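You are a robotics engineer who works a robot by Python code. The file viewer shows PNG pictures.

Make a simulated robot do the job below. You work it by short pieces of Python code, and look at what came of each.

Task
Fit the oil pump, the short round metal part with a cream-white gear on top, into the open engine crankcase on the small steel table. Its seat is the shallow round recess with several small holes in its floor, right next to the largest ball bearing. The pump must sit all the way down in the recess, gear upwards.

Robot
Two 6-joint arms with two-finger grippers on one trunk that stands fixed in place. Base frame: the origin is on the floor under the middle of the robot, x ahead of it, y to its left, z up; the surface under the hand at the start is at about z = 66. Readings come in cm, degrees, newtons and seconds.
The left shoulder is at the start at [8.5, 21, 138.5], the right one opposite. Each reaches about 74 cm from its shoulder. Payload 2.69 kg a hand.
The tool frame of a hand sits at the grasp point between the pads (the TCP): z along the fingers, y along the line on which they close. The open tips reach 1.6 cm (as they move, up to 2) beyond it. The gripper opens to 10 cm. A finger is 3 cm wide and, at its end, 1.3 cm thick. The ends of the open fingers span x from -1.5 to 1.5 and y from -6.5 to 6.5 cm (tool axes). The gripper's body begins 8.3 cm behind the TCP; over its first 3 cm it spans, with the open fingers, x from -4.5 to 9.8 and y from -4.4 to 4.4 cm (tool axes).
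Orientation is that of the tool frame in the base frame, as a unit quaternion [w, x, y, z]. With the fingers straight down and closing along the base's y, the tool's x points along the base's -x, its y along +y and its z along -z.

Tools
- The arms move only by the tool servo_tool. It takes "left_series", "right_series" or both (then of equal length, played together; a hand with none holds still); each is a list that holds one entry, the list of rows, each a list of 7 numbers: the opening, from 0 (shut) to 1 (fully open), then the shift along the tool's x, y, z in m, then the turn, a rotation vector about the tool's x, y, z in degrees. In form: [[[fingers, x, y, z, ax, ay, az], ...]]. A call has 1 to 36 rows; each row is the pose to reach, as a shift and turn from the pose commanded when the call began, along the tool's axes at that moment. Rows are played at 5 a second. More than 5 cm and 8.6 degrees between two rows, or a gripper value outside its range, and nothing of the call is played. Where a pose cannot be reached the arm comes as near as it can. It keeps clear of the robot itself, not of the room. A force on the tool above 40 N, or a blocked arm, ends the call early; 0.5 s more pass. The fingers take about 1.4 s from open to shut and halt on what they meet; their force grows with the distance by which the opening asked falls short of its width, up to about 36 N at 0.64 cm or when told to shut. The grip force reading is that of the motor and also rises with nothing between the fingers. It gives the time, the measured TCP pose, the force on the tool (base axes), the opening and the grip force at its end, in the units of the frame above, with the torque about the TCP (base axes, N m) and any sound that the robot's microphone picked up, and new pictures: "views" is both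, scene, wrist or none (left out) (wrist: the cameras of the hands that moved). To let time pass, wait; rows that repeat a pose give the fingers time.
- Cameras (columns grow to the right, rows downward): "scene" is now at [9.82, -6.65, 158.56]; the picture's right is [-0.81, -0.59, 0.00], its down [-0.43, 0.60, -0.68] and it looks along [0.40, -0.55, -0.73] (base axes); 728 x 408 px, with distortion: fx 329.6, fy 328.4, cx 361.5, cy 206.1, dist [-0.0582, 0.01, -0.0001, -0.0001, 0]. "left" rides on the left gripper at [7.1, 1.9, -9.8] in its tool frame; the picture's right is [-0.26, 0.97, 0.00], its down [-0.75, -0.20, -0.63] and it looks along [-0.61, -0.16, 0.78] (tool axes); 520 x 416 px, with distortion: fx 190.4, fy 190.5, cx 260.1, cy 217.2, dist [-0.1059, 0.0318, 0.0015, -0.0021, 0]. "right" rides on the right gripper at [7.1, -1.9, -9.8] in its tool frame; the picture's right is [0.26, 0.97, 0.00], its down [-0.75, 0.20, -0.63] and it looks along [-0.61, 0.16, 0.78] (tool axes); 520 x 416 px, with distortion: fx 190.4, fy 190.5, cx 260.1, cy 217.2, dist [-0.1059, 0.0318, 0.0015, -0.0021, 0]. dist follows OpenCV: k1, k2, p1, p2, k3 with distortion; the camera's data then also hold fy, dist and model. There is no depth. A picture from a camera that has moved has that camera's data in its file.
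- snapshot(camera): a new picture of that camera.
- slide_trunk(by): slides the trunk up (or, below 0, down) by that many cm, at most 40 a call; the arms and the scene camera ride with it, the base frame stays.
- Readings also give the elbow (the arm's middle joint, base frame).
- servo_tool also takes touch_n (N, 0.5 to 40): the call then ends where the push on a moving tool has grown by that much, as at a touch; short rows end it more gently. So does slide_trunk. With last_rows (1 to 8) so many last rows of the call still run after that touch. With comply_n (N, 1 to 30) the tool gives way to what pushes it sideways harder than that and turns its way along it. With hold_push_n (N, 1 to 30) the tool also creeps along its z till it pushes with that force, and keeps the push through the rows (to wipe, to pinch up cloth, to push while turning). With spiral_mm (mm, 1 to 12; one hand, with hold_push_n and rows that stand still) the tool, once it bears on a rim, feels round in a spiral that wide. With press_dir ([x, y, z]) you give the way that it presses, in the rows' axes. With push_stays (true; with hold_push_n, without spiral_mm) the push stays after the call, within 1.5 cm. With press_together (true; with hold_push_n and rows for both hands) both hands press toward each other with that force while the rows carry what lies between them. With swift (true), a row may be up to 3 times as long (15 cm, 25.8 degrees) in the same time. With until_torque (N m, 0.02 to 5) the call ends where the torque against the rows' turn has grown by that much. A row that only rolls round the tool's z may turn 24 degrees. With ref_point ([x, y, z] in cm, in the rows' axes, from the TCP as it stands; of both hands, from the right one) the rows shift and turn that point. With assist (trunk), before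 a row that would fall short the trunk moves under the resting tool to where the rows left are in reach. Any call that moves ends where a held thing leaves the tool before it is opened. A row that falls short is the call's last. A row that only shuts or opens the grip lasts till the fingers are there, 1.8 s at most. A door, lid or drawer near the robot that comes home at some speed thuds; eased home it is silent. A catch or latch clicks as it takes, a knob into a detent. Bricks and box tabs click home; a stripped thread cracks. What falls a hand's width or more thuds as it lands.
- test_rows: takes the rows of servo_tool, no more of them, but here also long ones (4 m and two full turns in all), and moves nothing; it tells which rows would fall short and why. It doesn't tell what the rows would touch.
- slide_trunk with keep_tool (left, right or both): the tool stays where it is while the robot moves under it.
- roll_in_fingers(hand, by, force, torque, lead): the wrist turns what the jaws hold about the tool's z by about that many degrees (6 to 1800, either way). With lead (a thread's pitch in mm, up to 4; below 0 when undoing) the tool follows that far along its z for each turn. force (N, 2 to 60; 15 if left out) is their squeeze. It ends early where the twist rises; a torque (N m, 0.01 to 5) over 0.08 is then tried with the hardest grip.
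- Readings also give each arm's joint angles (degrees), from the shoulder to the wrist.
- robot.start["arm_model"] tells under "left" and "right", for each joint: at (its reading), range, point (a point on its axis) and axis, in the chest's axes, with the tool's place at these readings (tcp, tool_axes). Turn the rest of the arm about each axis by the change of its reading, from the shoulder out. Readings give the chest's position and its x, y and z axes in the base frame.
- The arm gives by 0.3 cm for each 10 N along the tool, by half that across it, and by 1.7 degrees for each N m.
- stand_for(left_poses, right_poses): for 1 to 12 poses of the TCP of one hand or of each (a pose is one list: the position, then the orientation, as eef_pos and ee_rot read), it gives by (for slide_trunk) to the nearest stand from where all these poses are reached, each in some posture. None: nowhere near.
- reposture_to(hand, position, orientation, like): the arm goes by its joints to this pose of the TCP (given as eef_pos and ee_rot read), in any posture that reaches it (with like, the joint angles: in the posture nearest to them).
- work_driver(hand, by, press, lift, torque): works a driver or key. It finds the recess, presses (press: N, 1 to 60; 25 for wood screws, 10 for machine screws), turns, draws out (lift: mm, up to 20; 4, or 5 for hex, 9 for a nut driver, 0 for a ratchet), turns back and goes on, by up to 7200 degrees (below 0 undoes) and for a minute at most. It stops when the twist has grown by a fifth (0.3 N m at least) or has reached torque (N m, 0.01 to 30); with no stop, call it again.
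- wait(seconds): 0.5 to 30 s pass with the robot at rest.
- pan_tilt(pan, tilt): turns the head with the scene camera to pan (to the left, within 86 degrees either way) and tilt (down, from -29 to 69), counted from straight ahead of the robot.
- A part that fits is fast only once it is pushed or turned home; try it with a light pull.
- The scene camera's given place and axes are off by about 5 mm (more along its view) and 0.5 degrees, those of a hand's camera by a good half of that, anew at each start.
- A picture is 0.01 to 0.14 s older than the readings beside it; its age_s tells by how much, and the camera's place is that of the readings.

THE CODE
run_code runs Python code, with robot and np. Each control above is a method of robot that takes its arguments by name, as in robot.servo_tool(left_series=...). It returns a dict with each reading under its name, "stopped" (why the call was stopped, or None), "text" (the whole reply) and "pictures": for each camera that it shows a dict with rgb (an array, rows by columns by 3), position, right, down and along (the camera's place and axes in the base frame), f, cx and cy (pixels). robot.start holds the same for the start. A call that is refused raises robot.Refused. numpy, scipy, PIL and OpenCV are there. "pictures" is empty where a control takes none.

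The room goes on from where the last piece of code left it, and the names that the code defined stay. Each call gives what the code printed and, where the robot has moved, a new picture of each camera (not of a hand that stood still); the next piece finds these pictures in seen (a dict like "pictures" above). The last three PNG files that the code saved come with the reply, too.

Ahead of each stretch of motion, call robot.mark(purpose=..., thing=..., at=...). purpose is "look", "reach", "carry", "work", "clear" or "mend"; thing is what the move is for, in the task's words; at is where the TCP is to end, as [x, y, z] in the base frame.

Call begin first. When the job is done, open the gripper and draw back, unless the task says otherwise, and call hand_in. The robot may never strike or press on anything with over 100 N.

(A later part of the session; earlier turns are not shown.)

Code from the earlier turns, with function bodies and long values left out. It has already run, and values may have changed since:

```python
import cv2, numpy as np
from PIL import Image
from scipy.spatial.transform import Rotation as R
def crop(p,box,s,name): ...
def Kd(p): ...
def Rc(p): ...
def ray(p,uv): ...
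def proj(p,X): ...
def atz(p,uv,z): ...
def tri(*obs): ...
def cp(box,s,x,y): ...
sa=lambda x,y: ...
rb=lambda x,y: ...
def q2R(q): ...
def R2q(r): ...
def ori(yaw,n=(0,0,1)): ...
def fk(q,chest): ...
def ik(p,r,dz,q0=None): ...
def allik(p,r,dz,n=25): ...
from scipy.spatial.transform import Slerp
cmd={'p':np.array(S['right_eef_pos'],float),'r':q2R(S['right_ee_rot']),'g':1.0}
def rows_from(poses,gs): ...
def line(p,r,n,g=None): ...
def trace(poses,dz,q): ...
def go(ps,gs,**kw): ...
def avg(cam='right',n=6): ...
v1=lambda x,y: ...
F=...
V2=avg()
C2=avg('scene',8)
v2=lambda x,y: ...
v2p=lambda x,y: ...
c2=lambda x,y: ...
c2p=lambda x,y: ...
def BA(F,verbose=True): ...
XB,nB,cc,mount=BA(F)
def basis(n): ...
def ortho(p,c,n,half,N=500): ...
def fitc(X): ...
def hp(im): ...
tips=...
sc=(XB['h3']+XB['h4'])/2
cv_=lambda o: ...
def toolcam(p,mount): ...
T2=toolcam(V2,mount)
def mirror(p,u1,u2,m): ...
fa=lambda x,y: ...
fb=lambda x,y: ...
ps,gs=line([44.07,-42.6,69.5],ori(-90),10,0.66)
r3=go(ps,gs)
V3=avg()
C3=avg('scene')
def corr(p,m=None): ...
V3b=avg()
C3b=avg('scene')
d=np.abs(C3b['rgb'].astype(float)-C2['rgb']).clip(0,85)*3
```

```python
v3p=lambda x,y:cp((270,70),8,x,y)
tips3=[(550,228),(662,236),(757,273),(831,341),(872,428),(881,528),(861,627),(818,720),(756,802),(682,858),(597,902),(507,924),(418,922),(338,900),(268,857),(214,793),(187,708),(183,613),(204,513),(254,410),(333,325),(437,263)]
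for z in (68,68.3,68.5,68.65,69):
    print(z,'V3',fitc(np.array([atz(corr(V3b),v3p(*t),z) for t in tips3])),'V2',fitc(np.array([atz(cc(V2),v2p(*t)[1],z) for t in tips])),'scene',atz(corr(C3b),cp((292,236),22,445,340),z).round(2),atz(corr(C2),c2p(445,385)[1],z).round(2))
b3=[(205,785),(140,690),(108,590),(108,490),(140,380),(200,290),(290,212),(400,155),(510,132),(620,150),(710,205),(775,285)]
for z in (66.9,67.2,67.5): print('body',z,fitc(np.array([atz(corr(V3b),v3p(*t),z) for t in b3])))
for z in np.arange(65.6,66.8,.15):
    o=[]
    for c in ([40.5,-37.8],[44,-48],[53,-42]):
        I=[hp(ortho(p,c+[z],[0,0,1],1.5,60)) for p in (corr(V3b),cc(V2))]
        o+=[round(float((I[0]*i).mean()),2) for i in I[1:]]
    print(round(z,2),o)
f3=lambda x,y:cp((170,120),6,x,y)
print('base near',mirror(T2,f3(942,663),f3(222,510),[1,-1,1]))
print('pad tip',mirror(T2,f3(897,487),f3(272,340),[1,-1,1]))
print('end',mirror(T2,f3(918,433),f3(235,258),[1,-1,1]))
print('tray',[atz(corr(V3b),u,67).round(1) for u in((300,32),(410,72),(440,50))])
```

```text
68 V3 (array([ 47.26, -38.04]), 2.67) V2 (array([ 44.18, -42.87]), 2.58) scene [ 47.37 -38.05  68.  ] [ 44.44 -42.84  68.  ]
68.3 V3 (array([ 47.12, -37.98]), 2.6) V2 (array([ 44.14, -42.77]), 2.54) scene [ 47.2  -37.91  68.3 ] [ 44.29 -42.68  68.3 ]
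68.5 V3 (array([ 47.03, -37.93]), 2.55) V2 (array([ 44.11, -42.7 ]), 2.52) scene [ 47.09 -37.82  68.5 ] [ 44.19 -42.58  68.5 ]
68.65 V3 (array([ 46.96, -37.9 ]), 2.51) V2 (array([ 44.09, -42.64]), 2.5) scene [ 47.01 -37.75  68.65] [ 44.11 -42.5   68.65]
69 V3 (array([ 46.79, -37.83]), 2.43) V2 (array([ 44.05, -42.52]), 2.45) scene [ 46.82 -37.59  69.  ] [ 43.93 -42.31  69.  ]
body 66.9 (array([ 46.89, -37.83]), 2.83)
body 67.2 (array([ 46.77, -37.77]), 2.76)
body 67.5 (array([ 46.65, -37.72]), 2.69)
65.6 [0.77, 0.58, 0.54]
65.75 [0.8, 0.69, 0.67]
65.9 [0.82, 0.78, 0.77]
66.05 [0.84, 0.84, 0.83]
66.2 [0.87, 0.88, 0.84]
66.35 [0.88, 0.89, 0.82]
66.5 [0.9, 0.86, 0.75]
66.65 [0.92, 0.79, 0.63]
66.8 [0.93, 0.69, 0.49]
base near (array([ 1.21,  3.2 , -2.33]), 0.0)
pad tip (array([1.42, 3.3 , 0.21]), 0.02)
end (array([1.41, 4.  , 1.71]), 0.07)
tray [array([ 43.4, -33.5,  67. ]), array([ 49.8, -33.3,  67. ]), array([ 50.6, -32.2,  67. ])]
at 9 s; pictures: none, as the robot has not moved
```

```python
sm=lambda t:(1-np.cos(np.pi*np.clip(t,0,1)))/2
p0=cmd['p'].copy();pg=np.array([46.93,-37.92,69.3])
ps=[(np.array([p0[0]+(pg[0]-p0[0])*sm(i/5),p0[1]+(pg[1]-p0[1])*sm((i-2.5)/7.5),p0[2]+(pg[2]-p0[2])*sm((i-5)/5)]),ori(-90)) for i in range(1,11)]
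for p,_ in ps:
    cl=[]
    for s in (1,-1):
        xs=sorted([p[0]+s*3.3,p[0]+s*4.8]);cl.append(np.hypot(np.clip(46.93,*xs)-46.93,np.clip(-37.88,p[1]-1.5,p[1]+1.5)+37.88)-2.5)
    assert min(cl)>.6,(p,cl)
robot.mark(purpose='reach',thing='oil pump',at=pg.tolist())
r4=go(ps,[.66]*10)
V4=avg();crop(V4,(170,120,350,290),6,'a.png');print(V4['position'])
```

```text
time_s: 11.9
right_eef_pos: [46.86, -37.84, 69.25]
right_ee_rot: [-0.002, 0.707, 0.707, 0.002]
right_wrist_force: [-0.3, -0.5, 0.0]
right_ft_torque: [0.01, 0.0, -0.03]
right_grip_width: 6.63
right_finger_force: 0.0
right_joint angles: [28.1, 20.8, 0.0, 58.3, 20.6, -87.2, 87.2]
right_elbow: [23.94, -29.73, 93.53]
right joints allow a turn about the tool's z of: [80.0, -260.0]
trunk travel left (down, up): [-71.5, 22.5]
chest position: [0.07, 0.06, 115.81]
chest axes: [[1.0, 0.0, -0.0002], [0.0, 1.0, 0.0001], [0.0002, -0.0001, 1.0]]
head pan, tilt: [-54.1, 47.3]
[ 44.9  -30.64  79.26]
at 12 s; pictures: scene, right, a.png
```

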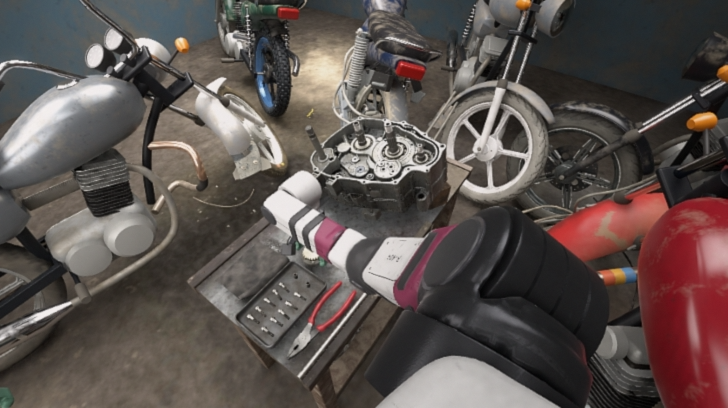

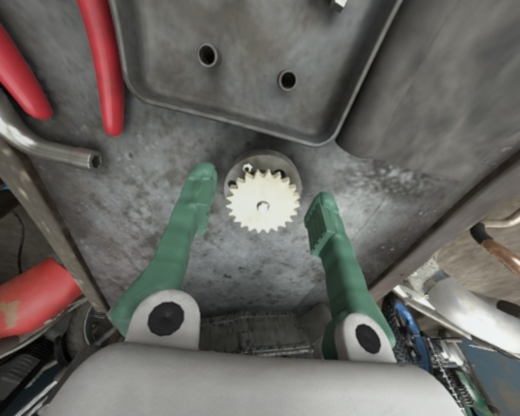

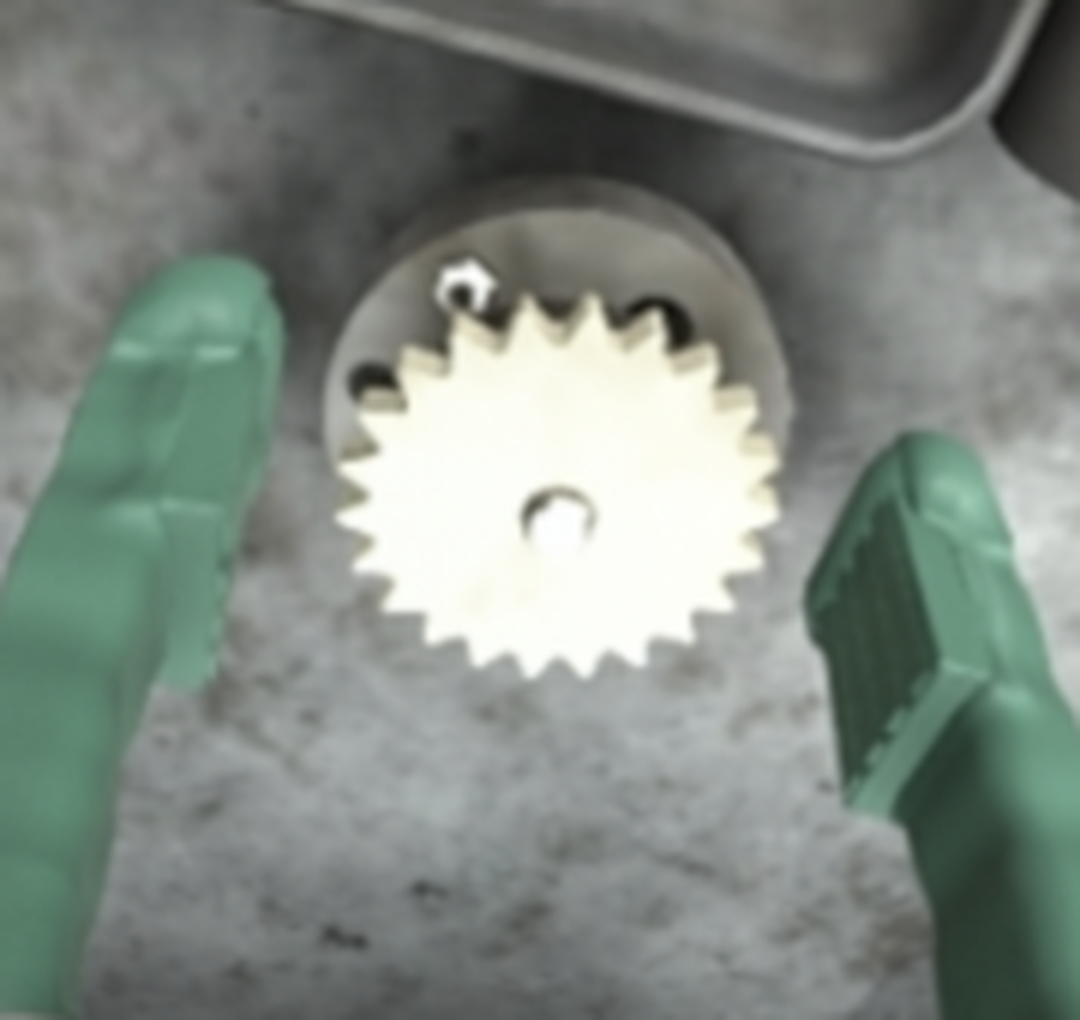

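```python
tips4=[(783,466),(781,518),(766,567),(738,610),(696,644),(644,668),(586,680),(529,680),(472,668),(423,645),(381,611),(351,568),(334,518),(336,466),(357,414),(400,368),(457,333),(527,312),(596,312),(664,331),(721,366),(761,413)]
for z in (.4,.6,.8): print(z,fitc(np.array([atz(T2,f3(*t),z) for t in tips4])))
btop=[(325,420),(335,355),(370,290),(430,243),(500,213),(570,207),(650,222),(720,270),(765,335),(785,410)]
bbot=[(440,200),(510,177),(580,173),(650,188),(720,235),(765,300),(792,390)]
for z in (1.8,2,2.2,2.4): print('top',z,fitc(np.array([atz(T2,f3(*t),z) for t in btop])))
for z in (2.6,2.8,3,3.2,3.4): print('bot',z,fitc(np.array([atz(T2,f3(*t),z) for t in bbot])))
print(atz(T2,f3(596,312),.6),[atz(T2,f3(595,291),z) for z in (.9,1.1,1.3)])
```

```text
0.4 (array([-0.05, -0.02]), 2.47)
0.6 (array([-0.19,  0.02]), 2.52)
0.8 (array([-0.32,  0.06]), 2.56)
top 1.8 (array([ 0.22, -0.13]), 2.69)
top 2 (array([ 0.1, -0.1]), 2.73)
top 2.2 (array([-0.01, -0.07]), 2.78)
top 2.4 (array([-0.13, -0.03]), 2.82)
bot 2.6 (array([ 0.07, -0.11]), 2.93)
bot 2.8 (array([-0.04, -0.08]), 2.97)
bot 3 (array([-0.15, -0.05]), 3.02)
bot 3.2 (array([-0.26, -0.02]), 3.07)
bot 3.4 (array([-0.37,  0.01]), 3.11)
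[ 2.32513568 -0.29446175  0.6       ] [array([ 2.4083749 , -0.31892143,  0.9       ]), array([ 2.3228288, -0.2866972,  1.1      ]), array([ 2.2372827 , -0.25447297,  1.3       ])]
at 12 s; pictures: none, as the robot has not moved
```

```python
r5=go([(cmd['p'],cmd['r'])],[.40])
V5=avg();crop(V5,(170,120,350,290),6,'a.png')
```

```text
time_s: 13.6
right_eef_pos: [46.88, -37.76, 69.36]
right_ee_rot: [-0.002, 0.707, 0.707, 0.002]
right_wrist_force: [0.1, 0.4, 0.8]
right_mean force: [0.11, 0.22, 0.1]
right_ft_torque: [0.04, 0.02, -0.03]
right_grip_width: 4.45
right_finger_force: 22.5
right_joint angles: [28.1, 20.8, 0.0, 58.5, 20.7, -87.4, 87.2]
right_elbow: [24.15, -30.1, 93.79]
right joints allow a turn about the tool's z of: [80.0, -260.0]
trunk travel left (down, up): [-71.5, 22.5]
chest position: [0.04, -0.02, 115.81]
chest axes: [[1.0, 0.0, -0.0004], [0.0, 1.0, 0.0003], [0.0004, -0.0003, 1.0]]
head pan, tilt: [-54.1, 47.3]
at 14 s; pictures: scene, right, a.png
```

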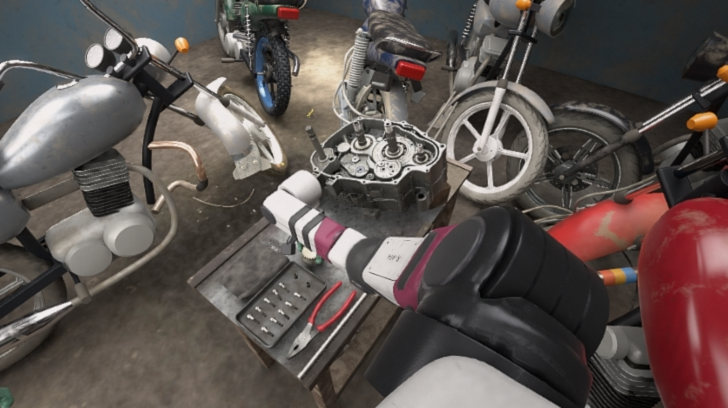

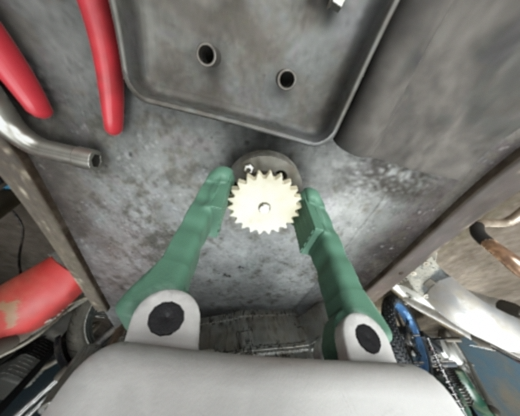

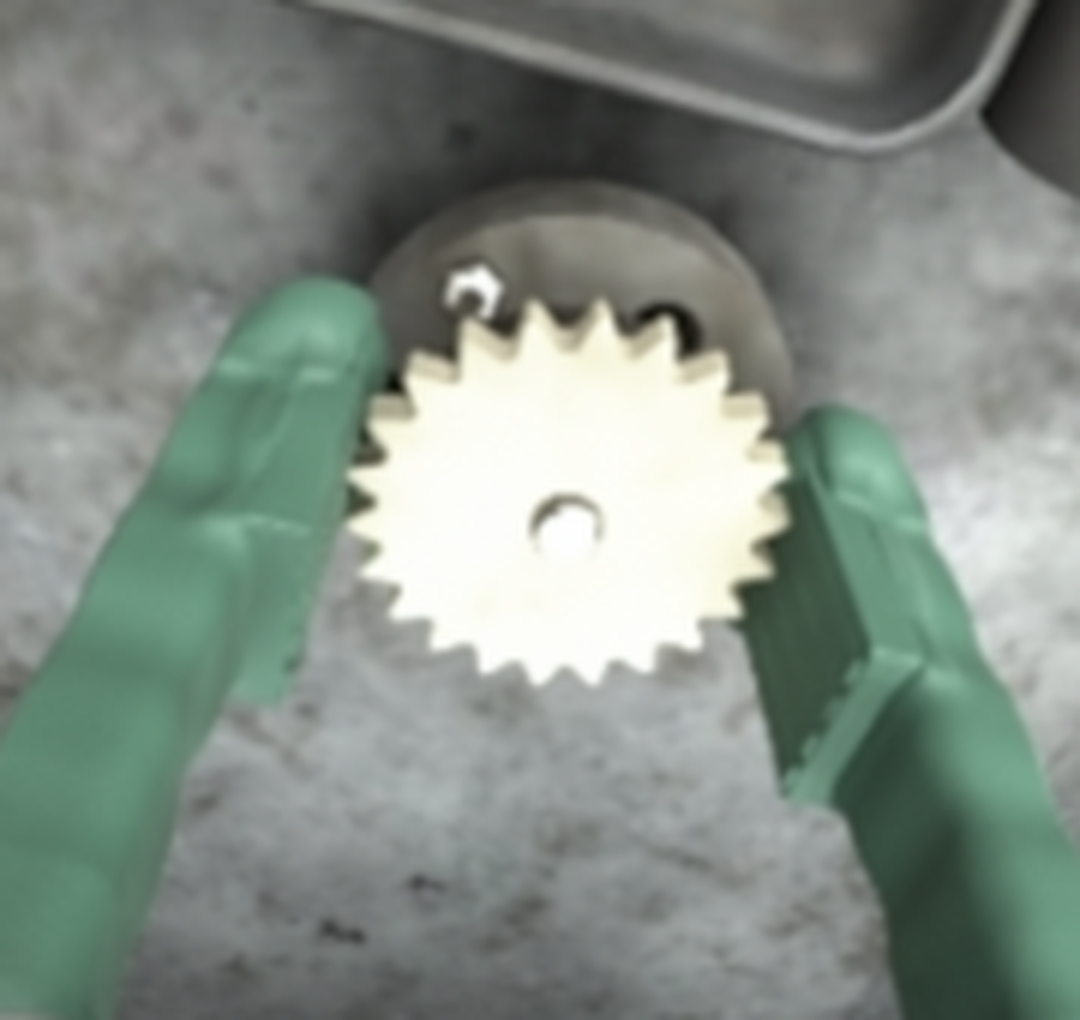

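```python
from scipy.interpolate import CubicSpline
seat=sc.copy();n=nB.copy()
rimc=np.mean([XB[k] for k in XB if k[0]=='r'],0)
pre=seat+8.5*n
W=np.array([cmd['p'],[46.9,-38.3,74],[46.2,-42,81],[44.8,-49,85.7],[43.4,-55.5,88.5],pre])
s=np.r_[0,np.cumsum(np.linalg.norm(np.diff(W,axis=0),axis=1))];cs=CubicSpline(s/s[-1],W,bc_type='natural')
sl=Slerp([0,1],R.concatenate([cmd['r'],ori(-90,n)]))
Nn=24
ps=[(cs(sm(i/Nn)),sl(sm((sm(i/Nn)-.15)/.85))) for i in range(1,Nn+1)];gs=[.36]*Nn
trace(ps,-21.9,r5['right_joint angles'])
print([(round(p[1],1),round(float((p+r.apply([0,0,3.2])-rimc)@n),1)) for p,r in ps])
print(robot.test_rows(right_series=rows_from(ps,gs))['text'])
```

```text
[ 46.9 -37.9  69.4] [ 28.7  20.9   0.   57.4  20.5 -86.9  86.9] 0.0 [ 24.  -30.   93.8]
[ 46.9 -37.9  69.9] [ 28.4  21.2   0.   58.8  20.7 -88.   87.2] 0.0 [ 23.8 -30.1  93.8]
[ 46.9 -38.   70.6] [ 28.1  21.5   0.   61.   21.  -89.8  87.7] 0.0 [ 23.7 -30.3  93.7]
[ 46.9 -38.   71.5] [ 27.7  22.1   0.   63.8  21.5 -92.1  88.4] 0.0 [ 23.5 -30.6  93.7]
[ 46.9 -38.1  72.7] [ 27.4  22.9   0.   66.9  22.3 -94.9  89.2] 0.0 [ 23.4 -31.   93.8]
[ 46.9 -38.3  74.2] [ 27.2  24.    0.   70.2  23.4 -97.9  90. ] 0.0 [ 23.2 -31.6  93.9]
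[ 46.8 -38.8  75.7] [  27.1   25.5    0.    73.4   24.9 -101.    90.9] 0.0 [ 23.1 -32.3  94.2]
[ 46.7 -39.5  77.4] [  27.2   27.4    0.    76.2   26.5 -104.    91.6] 0.0 [ 23.1 -33.1  94.7]
[ 46.5 -40.5  79.1] [  27.6   29.6    0.    78.3   28.1 -106.9   92.1] 0.0 [ 23.2 -34.   95.3]
[ 46.2 -41.8  80.8] [  28.1   31.9    0.    79.6   29.5 -109.3   92.2] 0.0 [ 23.3 -35.   96. ]
[ 45.9 -43.3  82.2] [  28.8   34.3    0.    79.9   30.4 -111.2   91.6] 0.0 [ 23.4 -36.   96.8]
[ 45.6 -45.1  83.5] [  29.5   36.6    0.    79.3   30.8 -112.4   90.4] 0.0 [ 23.6 -36.9  97.6]
[ 45.2 -46.9  84.6] [  30.3   38.8    0.    77.9   30.7 -113.2   88.7] 0.0 [ 23.7 -37.7  98.5]
[ 44.8 -48.8  85.6] [  31.1   40.8    0.    76.    30.2 -113.4   86.7] 0.0 [ 23.8 -38.4  99.3]
[ 44.4 -50.6  86.5] [  31.9   42.7    0.    73.8   29.6 -113.2   84.4] 0.0 [ 23.9 -39.1 100.1]
[ 44.1 -52.4  87.2] [  32.7   44.4    0.    71.4   28.9 -112.7   82.1] 0.0 [ 24.  -39.6 100.9]
[ 43.7 -54.   87.9] [  33.6   46.     0.    68.7   28.4 -111.9   79.8] 0.0 [ 24.2 -40.1 101.6]
[ 43.4 -55.5  88.5] [  34.6   47.4    0.    65.9   27.9 -110.8   77.6] 0.0 [ 24.3 -40.6 102.3]
[ 43.1 -56.8  89. ] [  35.6   48.6    0.    63.    27.6 -109.6   75.4] 0.0 [ 24.5 -40.9 103. ]
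[ 42.9 -58.   89.4] [  36.6   49.6    0.    60.2   27.2 -108.4   73.5] 0.0 [ 24.7 -41.1 103.7]
[ 42.7 -58.8  89.7] [  37.6   50.4    0.    57.7   27.  -107.4   71.8] 0.0 [ 24.9 -41.3 104.2]
[ 42.6 -59.5  90. ] [  38.4   51.     0.    55.7   26.8 -106.5   70.6] 0.0 [ 25.  -41.4 104.6]
[ 42.6 -59.9  90.1] [  38.9   51.3    0.    54.4   26.6 -105.9   69.8] 0.0 [ 25.2 -41.5 104.9]
[ 42.5 -60.   90.2] [  39.1   51.4    0.    54.    26.6 -105.7   69.5] 0.0 [ 25.2 -41.5 105. ]
[(np.float64(-37.9), -9.9), (np.float64(-37.9), -9.5), (np.float64(-38.0), -8.8), (np.float64(-38.0), -7.9), (np.float64(-38.1), -6.8), (np.float64(-38.3), -5.5), (np.float64(-38.8), -4.1), (np.float64(-39.5), -2.6), (np.float64(-40.5), -1.3), (np.float64(-41.8), -0.1), (np.float64(-43.3), 0.9), (np.float64(-45.1), 1.7), (np.float64(-46.9), 2.2), (np.float64(-48.8), 2.6), (np.float64(-50.6), 3.0), (np.float64(-52.4), 3.2), (np.float64(-54.0), 3.5), (np.float64(-55.5), 3.6), (np.float64(-56.8), 3.7), (np.float64(-58.0), 3.8), (np.float64(-58.8), 3.9), (np.float64(-59.5), 4.0), (np.float64(-59.9), 4.0), (np.float64(-60.0), 4.0)]
every row is in reach
at 14 s; pictures: scene
```

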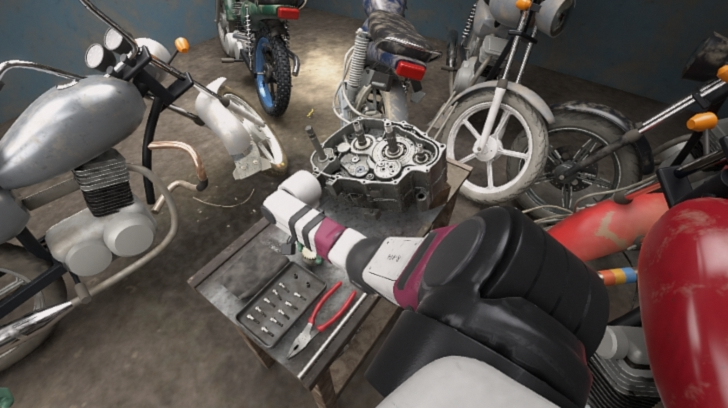

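```python
robot.mark(purpose='carry',thing='oil pump',at=pre.round(2).tolist())
r6=go(ps,gs)
V6=avg();crop(V6,(170,100,350,270),6,'a.png');print(V6['position'])
crop(V6,(0,0,520,416),2.6,'b.png')
C6=avg('scene');crop(C6,(335,110,455,210),10,'c.png')
```

```text
time_s: 18.8
right_eef_pos: [42.53, -59.87, 90.18]
right_ee_rot: [0.038, 0.701, 0.7, -0.13]
right_wrist_force: [0.2, -0.3, -2.7]
right_ft_torque: [-0.02, 0.0, 0.01]
right_grip_width: 4.45
right_finger_force: 34.3
right_joint angles: [38.4, 51.9, 0.0, 55.4, 27.6, -106.4, 70.0]
right_elbow: [25.23, -41.71, 105.04]
right joints allow a turn about the tool's z of: [100.0, -240.0]
trunk travel left (down, up): [-71.5, 22.5]
chest position: [0.02, -0.04, 115.81]
chest axes: [[1.0, 0.0, -0.0003], [0.0, 1.0, 0.0005], [0.0003, -0.0005, 1.0]]
head pan, tilt: [-54.1, 47.3]
[ 41.68 -50.71  98.34]
at 19 s; pictures: scene, right, a.png, b.png, c.png
```

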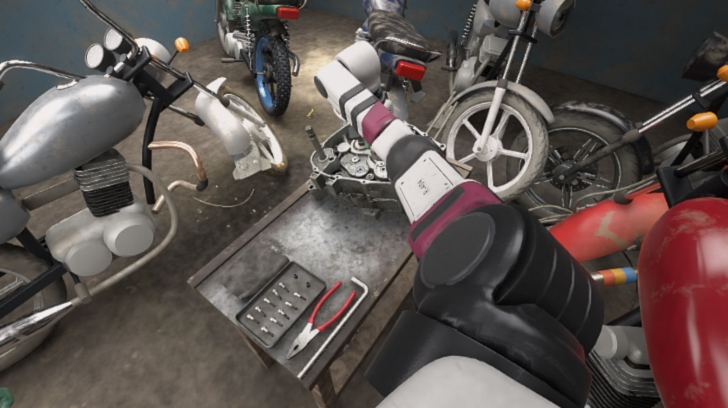

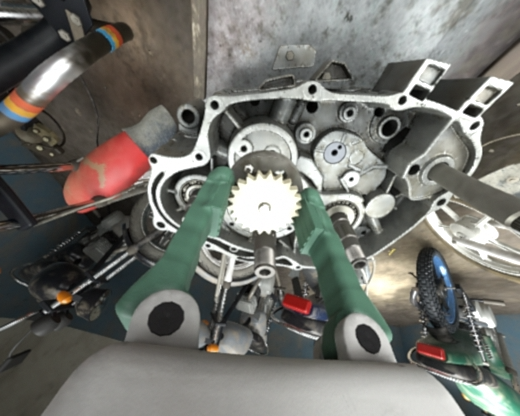

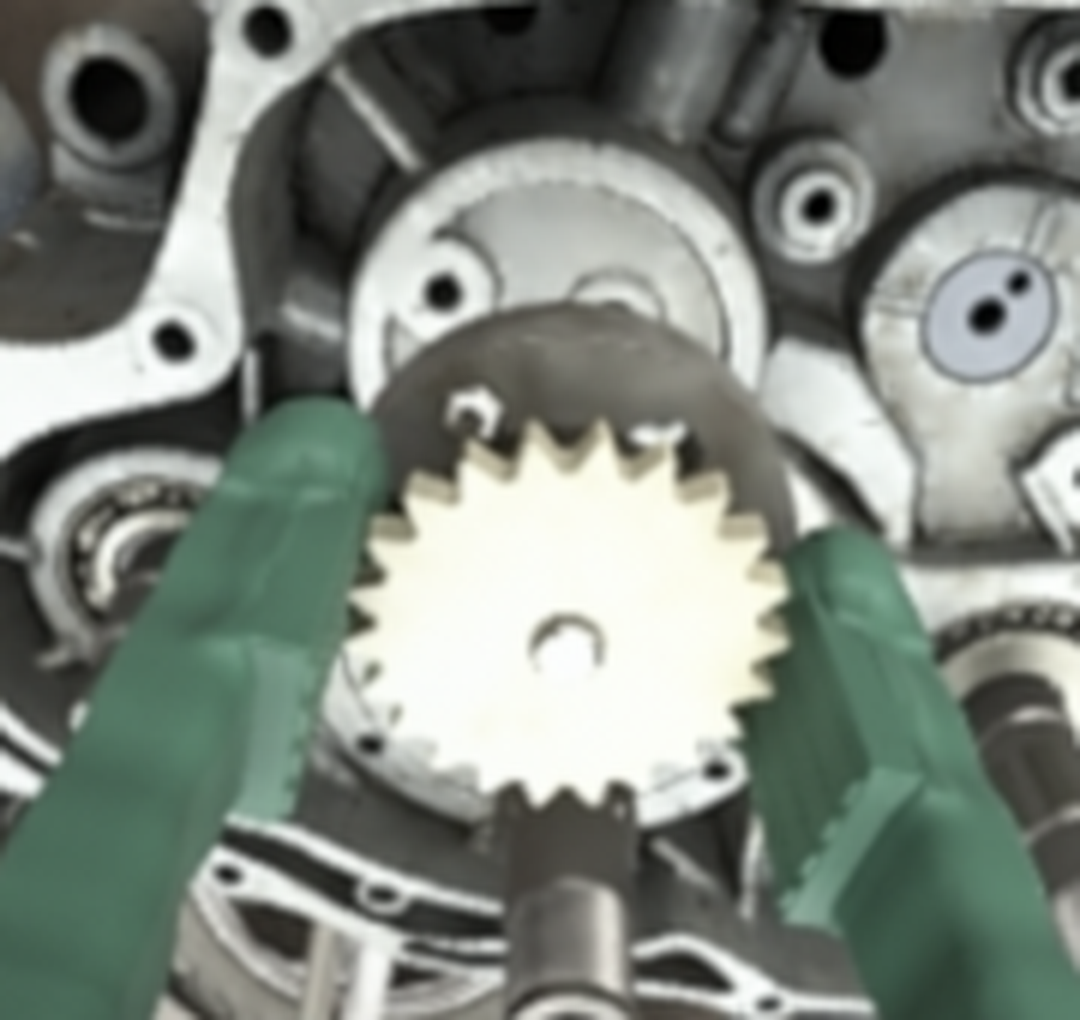

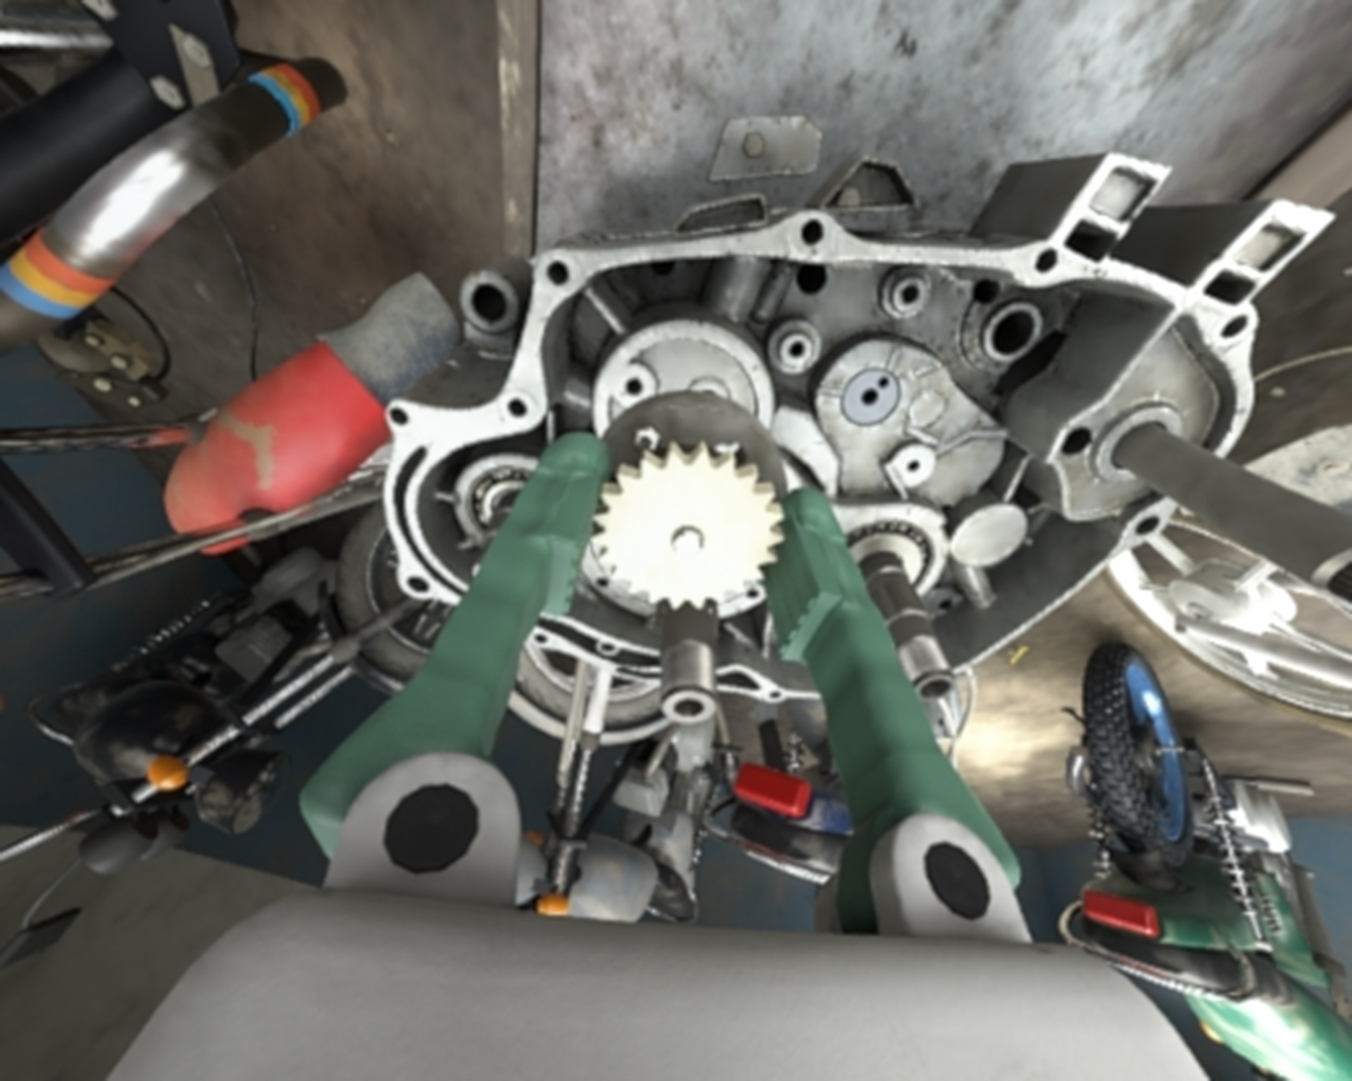

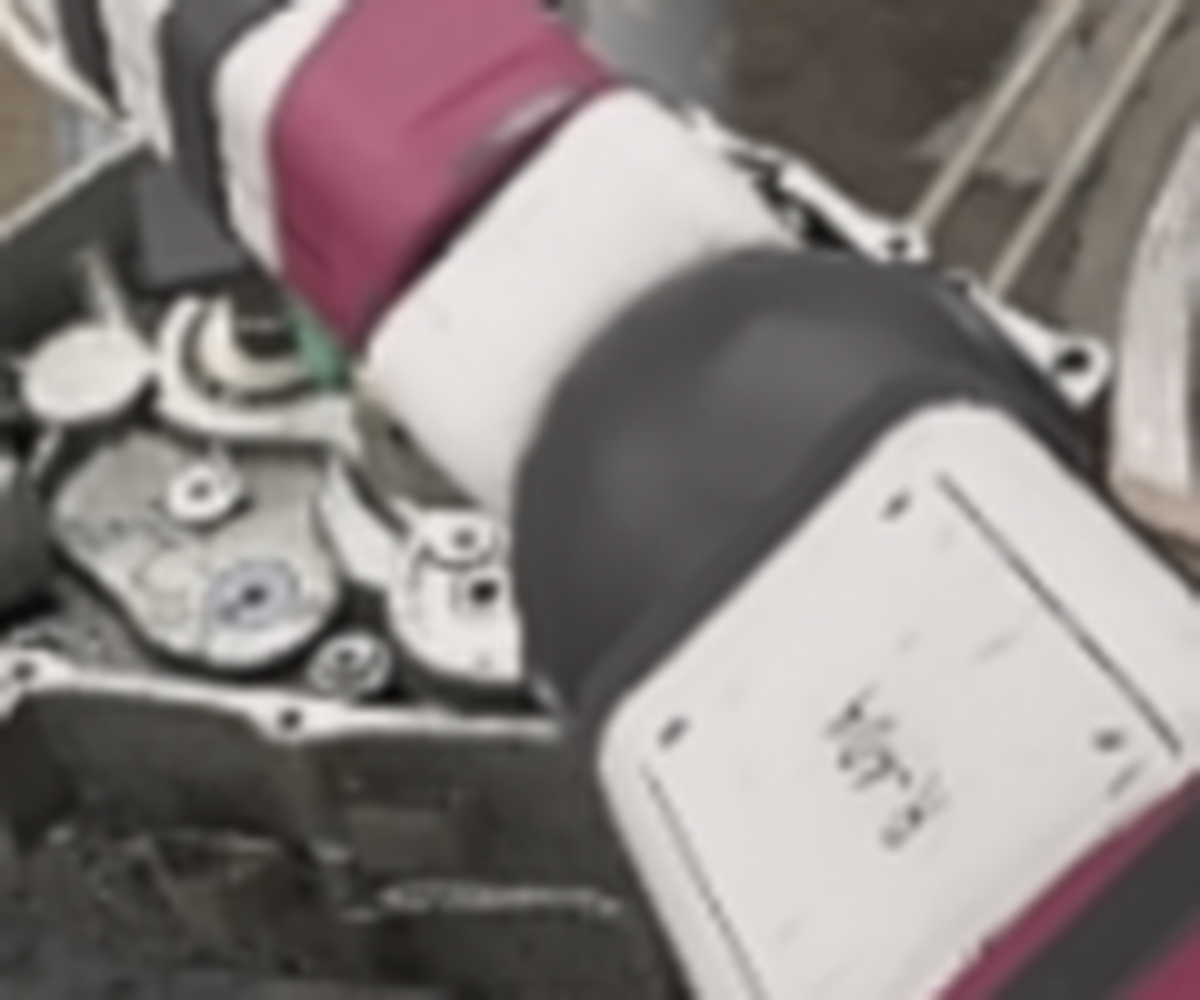

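```python
v6=lambda x,y:(V6,cp((170,100),6,x,y));v6b=lambda x,y:(V6,cp((0,0),2.6,x,y))
add={'r1':v6(268,31),'r2':v6(174,342),'r3':v6b(813,232),'r4':v6b(1047,261),'r5':v6b(1236,324),'r7':v6(768,1003),'r8':v6(228,874),'r9':v6b(417,583),'r10':v6b(398,415),'h3':v6(443,292),'blue':v6(987,316),'w':v6b(913,466),'crank':v6b(689,707),'main':v6b(936,687),'lug':v6(109,98)}
F2={k:list(v) for k,v in F.items()}
for k,o in add.items():F2[k].append(o)
F2['r3'].append(c2(289,719));F2['r4'].append(c2(21,669))
F2['b1']=[v6(818,206),v1(580,308),c2(346,656)]
F2['b2']=[v6(371,743),v1(338,663),c2(767,346),rb(233,463)]
XB,nB,cc,mount=BA(F2)
T2=toolcam(V2,mount)
outer=[(352,385),(349,330),(358,270),(390,212),(440,168),(500,145),(560,138),(620,146),(680,175),(730,222),(758,280),(767,335),(762,385)]
inner=[(384,365),(386,325),(462,222),(500,192),(560,180),(620,190),(670,222),(705,268),(722,315),(724,350)]
a_,b_,n=basis(nB);Bm=np.array([a_,b_,n]);rimc=np.mean([XB[k] for k in XB if k[0]=='r'],0)
def atp(p,uv,h):
    o,v=ray(p,uv);return Bm@(o+v*(h-(o-rimc)@n)/(v@n)-rimc)
o1=[(312,420),(318,375),(345,332),(390,307),(440,301),(490,312),(535,345),(557,395),(325,465),(360,495)]
o0=[(402,497),(420,468),(460,453),(505,460),(545,487),(567,530),(560,570)]
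oc=[(387,600),(400,645),(440,677),(500,686),(560,674),(620,640),(655,595),(660,555)]
for h in (-.4,-.7,-1,-1.3,-1.6):
    print(h,'outer',fitc(np.array([atp(cc(V6),v6(*t)[1],h) for t in outer])),'inner',fitc(np.array([atp(cc(V6),v6(*t)[1],h) for t in inner])),
      [fitc(np.array([atp(cc(f(*t)[0]),f(*t)[1],h) for t in oo])) for f,oo in((v1,o1),(rb,o0),(c2,oc))])
print([(k,(Bm@(XB[k]-rimc)).round(2)) for k in XB if k[0]=='h'])
crop(V6,(220,112,310,182),13,'a.png')
```

```text
rms 0.4601925126611943 max 2.1136332720966493
[[ 0.11  0.08 -0.02 -0.14  0.29  0.04]
 [-0.12  0.06  0.08 -0.09 -0.24 -0.11]
 [-0.01  0.03  0.   -0.06  0.02 -0.06]
 [-0.02 -0.07 -0.05  0.05 -0.08 -0.01]
 [ 0.01  0.01  0.   -0.01  0.    0.  ]
 [-0.   -0.01 -0.    0.    0.02  0.  ]
 [ 0.03 -0.01  0.05  0.01  0.01  0.04]
 [-0.02  0.05  0.01 -0.02 -0.01 -0.  ]]
sd [0.24 0.23 0.26 0.15 0.17 0.16 0.09 0.15 0.17 0.11 0.14 0.14]
r1 [ 36.46 -57.85  82.97] [0.09 0.1  0.23]
r2 [ 35.69 -62.4   84.28] [0.09 0.1  0.23]
r3 [ 43.53 -54.96  81.31] [0.09 0.1  0.23]
r4 [ 50.88 -53.63  80.02] [0.1  0.11 0.24]
r5 [ 58.3  -53.45  79.13] [0.14 0.12 0.26]
r6 [ 58.48 -74.    84.05] [0.17 0.21 0.28]
r7 [ 50.86 -75.28  85.55] [0.14 0.18 0.25]
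r8 [ 37.79 -73.87  86.94] [0.11 0.13 0.24]
h1 [ 40.77 -62.84  82.1 ] [0.1  0.12 0.25]
h2 [ 42.11 -61.52  81.5 ] [0.1  0.12 0.25]
h3 [ 39.36 -61.46  82.23] [0.09 0.11 0.24]
h4 [ 43.42 -62.53  81.94] [0.11 0.13 0.26]
h5 [ 42.24 -63.55  81.88] [0.11 0.13 0.25]
crank [ 44.42 -65.95  91.72] [0.1  0.12 0.22]
main [ 53.94 -65.86  88.33] [0.14 0.15 0.24]
pump [ 44.04 -42.48  68.77] [0.1  0.11 0.3 ]
r9 [ 31.79 -71.74  87.14] [0.1  0.12 0.23]
r10 [ 31.42 -63.61  85.14] [0.09 0.1  0.23]
r11 [ 45.47 -76.15  86.38] [0.2  0.28 0.34]
blue [ 48.66 -60.54  78.79] [0.1  0.12 0.24]
w [ 51.89 -62.55  79.47] [0.11 0.13 0.25]
lug [ 31.34 -62.74  77.16] [0.1  0.11 0.25]
bal [ 35.98 -67.56  88.05] [0.1  0.12 0.23]
b1 [ 44.84 -59.4   79.43] [0.1  0.12 0.27]
b2 [ 39.96 -71.56  84.11] [0.11 0.14 0.24]
n [0.12766076 0.24134484 0.96200592] [-0.05  0.01 -0.05 -0.03  0.11 -0.1   0.07  0.07  0.01 -0.   -0.03]
{'h1': -1.54, 'h2': -1.63, 'h3': -1.26, 'h4': -1.28, 'h5': -1.74, 'crank': 7.43, 'main': 5.4, 'pump': -9.04, 'blue': -3.17, 'w': -2.59, 'lug': -7.47, 'bal': 2.43, 'b1': -2.76, 'b2': -1.81}
-0.4 outer (array([-2.24,  3.76]), 3.34) inner (array([-2.25,  3.75]), 2.7) [(array([-2.27,  3.99]), 3.37), (array([-2.73,  3.64]), 3.41), (array([-2.8 ,  4.14]), 3.47)]
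-0.7 outer (array([-2.2 ,  3.65]), 3.39) inner (array([-2.21,  3.64]), 2.75) [(array([-2.23,  3.82]), 3.4), (array([-2.56,  3.59]), 3.44), (array([-2.6 ,  3.94]), 3.48)]
-1 outer (array([-2.16,  3.54]), 3.45) inner (array([-2.18,  3.52]), 2.79) [(array([-2.19,  3.65]), 3.43), (array([-2.39,  3.55]), 3.46), (array([-2.41,  3.74]), 3.5)]
-1.3 outer (array([-2.13,  3.42]), 3.51) inner (array([-2.14,  3.41]), 2.84) [(array([-2.16,  3.48]), 3.47), (array([-2.22,  3.5 ]), 3.49), (array([-2.22,  3.55]), 3.52)]
-1.6 outer (array([-2.09,  3.31]), 3.56) inner (array([-2.11,  3.3 ]), 2.88) [(array([-2.12,  3.31]), 3.5), (array([-2.04,  3.46]), 3.51), (array([-2.02,  3.35]), 3.54)]
[('h1', array([-2.75,  2.71, -1.54])), ('h2', array([-1.39,  4.12, -1.63])), ('h3', array([-4.21,  4.01, -1.26])), ('h4', array([-0.11,  3.04, -1.28])), ('h5', array([-1.24,  2.07, -1.74]))]
at 19 s; pictures: a.png
```

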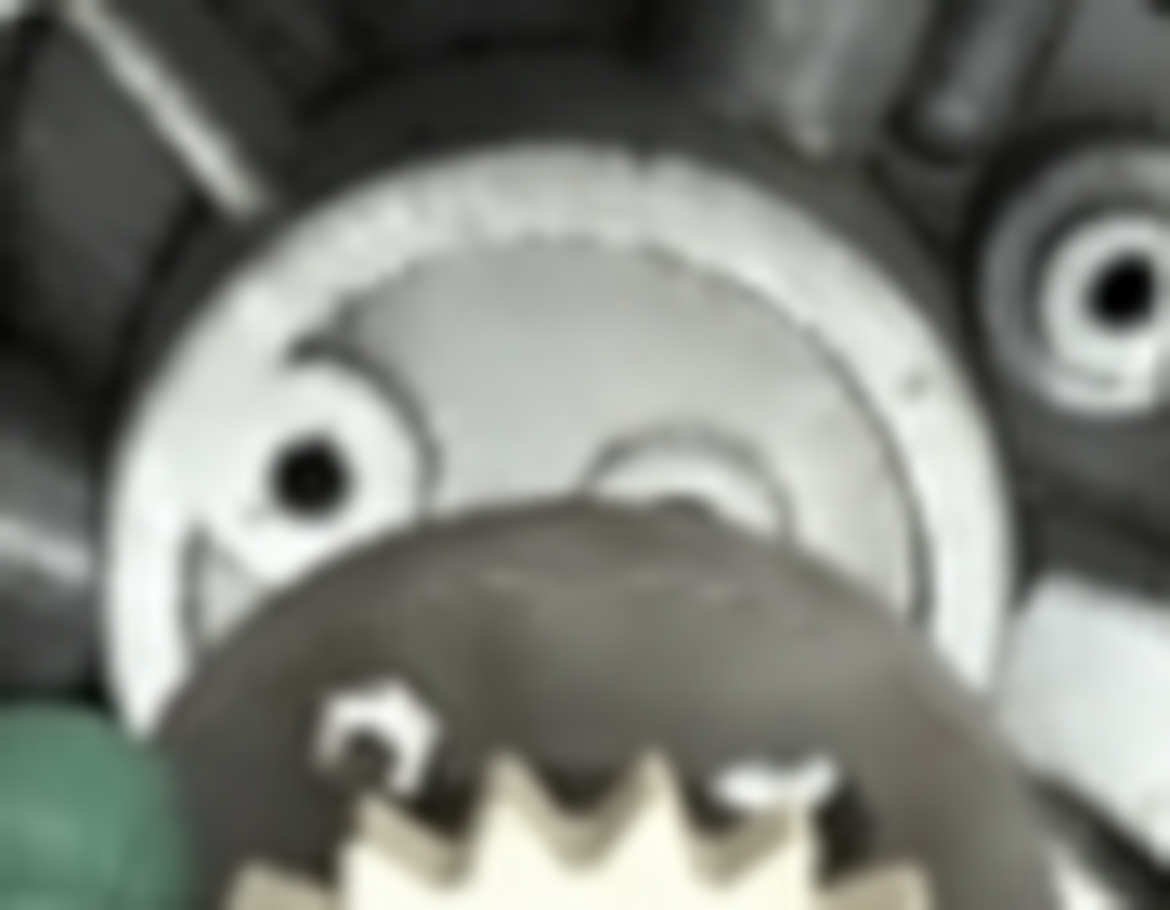

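```python
f6=lambda x,y:cp((170,100),6,x,y)
# shift of the gear from V4 (before closing) to V5, V6
def shift(pa,pb,box):
    x0,y0,x1,y1=box
    A=pa['rgb'][y0:y1,x0:x1].astype(np.float32).mean(2);Bi=pb['rgb'].astype(np.float32).mean(2)
    w=np.array([[1,0,x0],[0,1,y0]],np.float32)
    c,w=cv2.findTransformECC(A,Bi,w,cv2.MOTION_TRANSLATION,(3,200,1e-6),None,1);return (w[:,2]-[x0,y0]).round(2),round(c,3)
print(shift(V4,V5,(256,198,272,214)),shift(V5,V6,(256,198,272,214)),shift(V4,V5,(240,164,280,185)),shift(V5,V6,(240,164,272,185)))
sh=shift(V4,V6,(256,198,272,214))[0]
for z in (.3,.45,.6): print('gear',z,fitc(np.array([atz(T2,np.array(f3(*t))+sh,z) for t in tips4])))
g13=lambda x,y:cp((220,112),13,x,y)
bb=[(235,620),(330,555),(430,518),(560,498),(720,515),(800,550),(900,615),(985,685)]
for z in (2.9,3.1,3.3):
    X=np.array([atz(T2,g13(*t),z) for t in bb]);print('bot',z,fitc(X),np.hypot(X[:,0]+.12,X[:,1]-.1).round(2))
Cw=cc(V6);Rt=Rc(Cw)@Rc(T2).T;pt=Cw['position']-Rt@T2['position']
print('tcp by camera',pt.round(2),'cmd',cmd['p'].round(2),np.degrees((R.from_matrix(Rt).inv()*cmd['r']).as_rotvec()).round(2))
seat=rimc+Bm.T@np.array([-2.13,3.41,-1.33])
print('seat',seat.round(2),'in tool',(Rt.T@(seat-pt)).round(2),'n in tool',(Rt.T@n).round(4))
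print('h3',(Rt.T@(XB['h3']-seat)).round(2),'h4',(Rt.T@(XB['h4']-seat)).round(2))
print('pump holes',atz(T2,f3(376,386),2.1).round(2),atz(T2,f3(660,324),2.1).round(2), atz(corr(V3b),v3p(200,445),67.2)-[46.93,-37.88,0])
```

```text
(array([1.6 , 1.14]), 0.974) (array([-0.03,  0.06]), 0.976) (array([1.54, 0.97]), 0.989) (array([-0.04,  0.22]), 0.989)
gear 0.3 (array([-0.05,  0.13]), 2.46)
gear 0.45 (array([-0.15,  0.16]), 2.5)
gear 0.6 (array([-0.26,  0.19]), 2.53)
bot 2.9 (array([-0.05,  0.1 ]), 2.88) [2.92 2.94 2.95 2.96 2.97 2.94 2.91 2.97]
bot 3.1 (array([-0.16,  0.13]), 2.93) [2.87 2.88 2.88 2.89 2.9  2.88 2.87 2.94]
bot 3.3 (array([-0.27,  0.17]), 2.97) [2.83 2.82 2.81 2.82 2.84 2.82 2.83 2.92]
tcp by camera [ 42.44 -59.98  90.29] cmd [ 42.53 -60.02  90.16] [ 0.17 -0.29 -0.09]
seat [ 41.41 -62.12  82.06] in tool [-0.12  0.06  8.58] n in tool [ 0.0057  0.0007 -1.    ]
h3 [ 0.63 -2.07 -0.07] h4 [-0.4   2.01 -0.05]
pump holes [ 0.07 -2.24  2.1 ] [1.7  0.74 2.1 ] [-2.302763    0.17143234 67.2       ]
at 19 s; pictures: none, as the robot has not moved
```

```python
pc=np.array([-.15,.14,3.15])
tgt=cmd['p']+cmd['r'].apply([-.12,.06,8.58-.55])
rn=cmd['r']*R.from_euler('z',9,degrees=True)
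pn=tgt-rn.apply(pc)
robot.mark(purpose='carry',thing='oil pump',at=pn.round(2).tolist())
ps,gs=line(pn,rn,9)
r7=go(ps,gs)
V7=avg();crop(V7,(200,120,330,240),9,'a.png');print(V7['position'],pn)
crop(V7,(0,0,520,416),2.6,'b.png')
C7=avg('scene');crop(C7,(350,130,420,200),13,'c.png')
```

```text
time_s: 21.2
right_eef_pos: [41.9, -60.95, 85.59]
right_ee_rot: [0.051, 0.753, 0.643, -0.129]
right_wrist_force: [0.0, 0.5, -1.2]
right_ft_torque: [-0.01, 0.01, 0.02]
right_grip_width: 4.45
right_finger_force: 35.3
right_joint angles: [36.7, 49.3, 0.0, 48.0, 25.4, -97.4, 77.0]
right_elbow: [24.92, -41.04, 103.57]
right joints allow a turn about the tool's z of: [90.0, -250.0]
trunk travel left (down, up): [-71.5, 22.5]
chest position: [0.04, -0.03, 115.81]
chest axes: [[1.0, 0.0, -0.0005], [0.0, 1.0, 0.0004], [0.0005, -0.0004, 1.0]]
head pan, tilt: [-54.1, 47.3]
[ 42.27 -51.51  93.27] [ 41.8398372  -61.14540289  85.46046601]
at 21 s; pictures: scene, right, a.png, b.png, c.png
```

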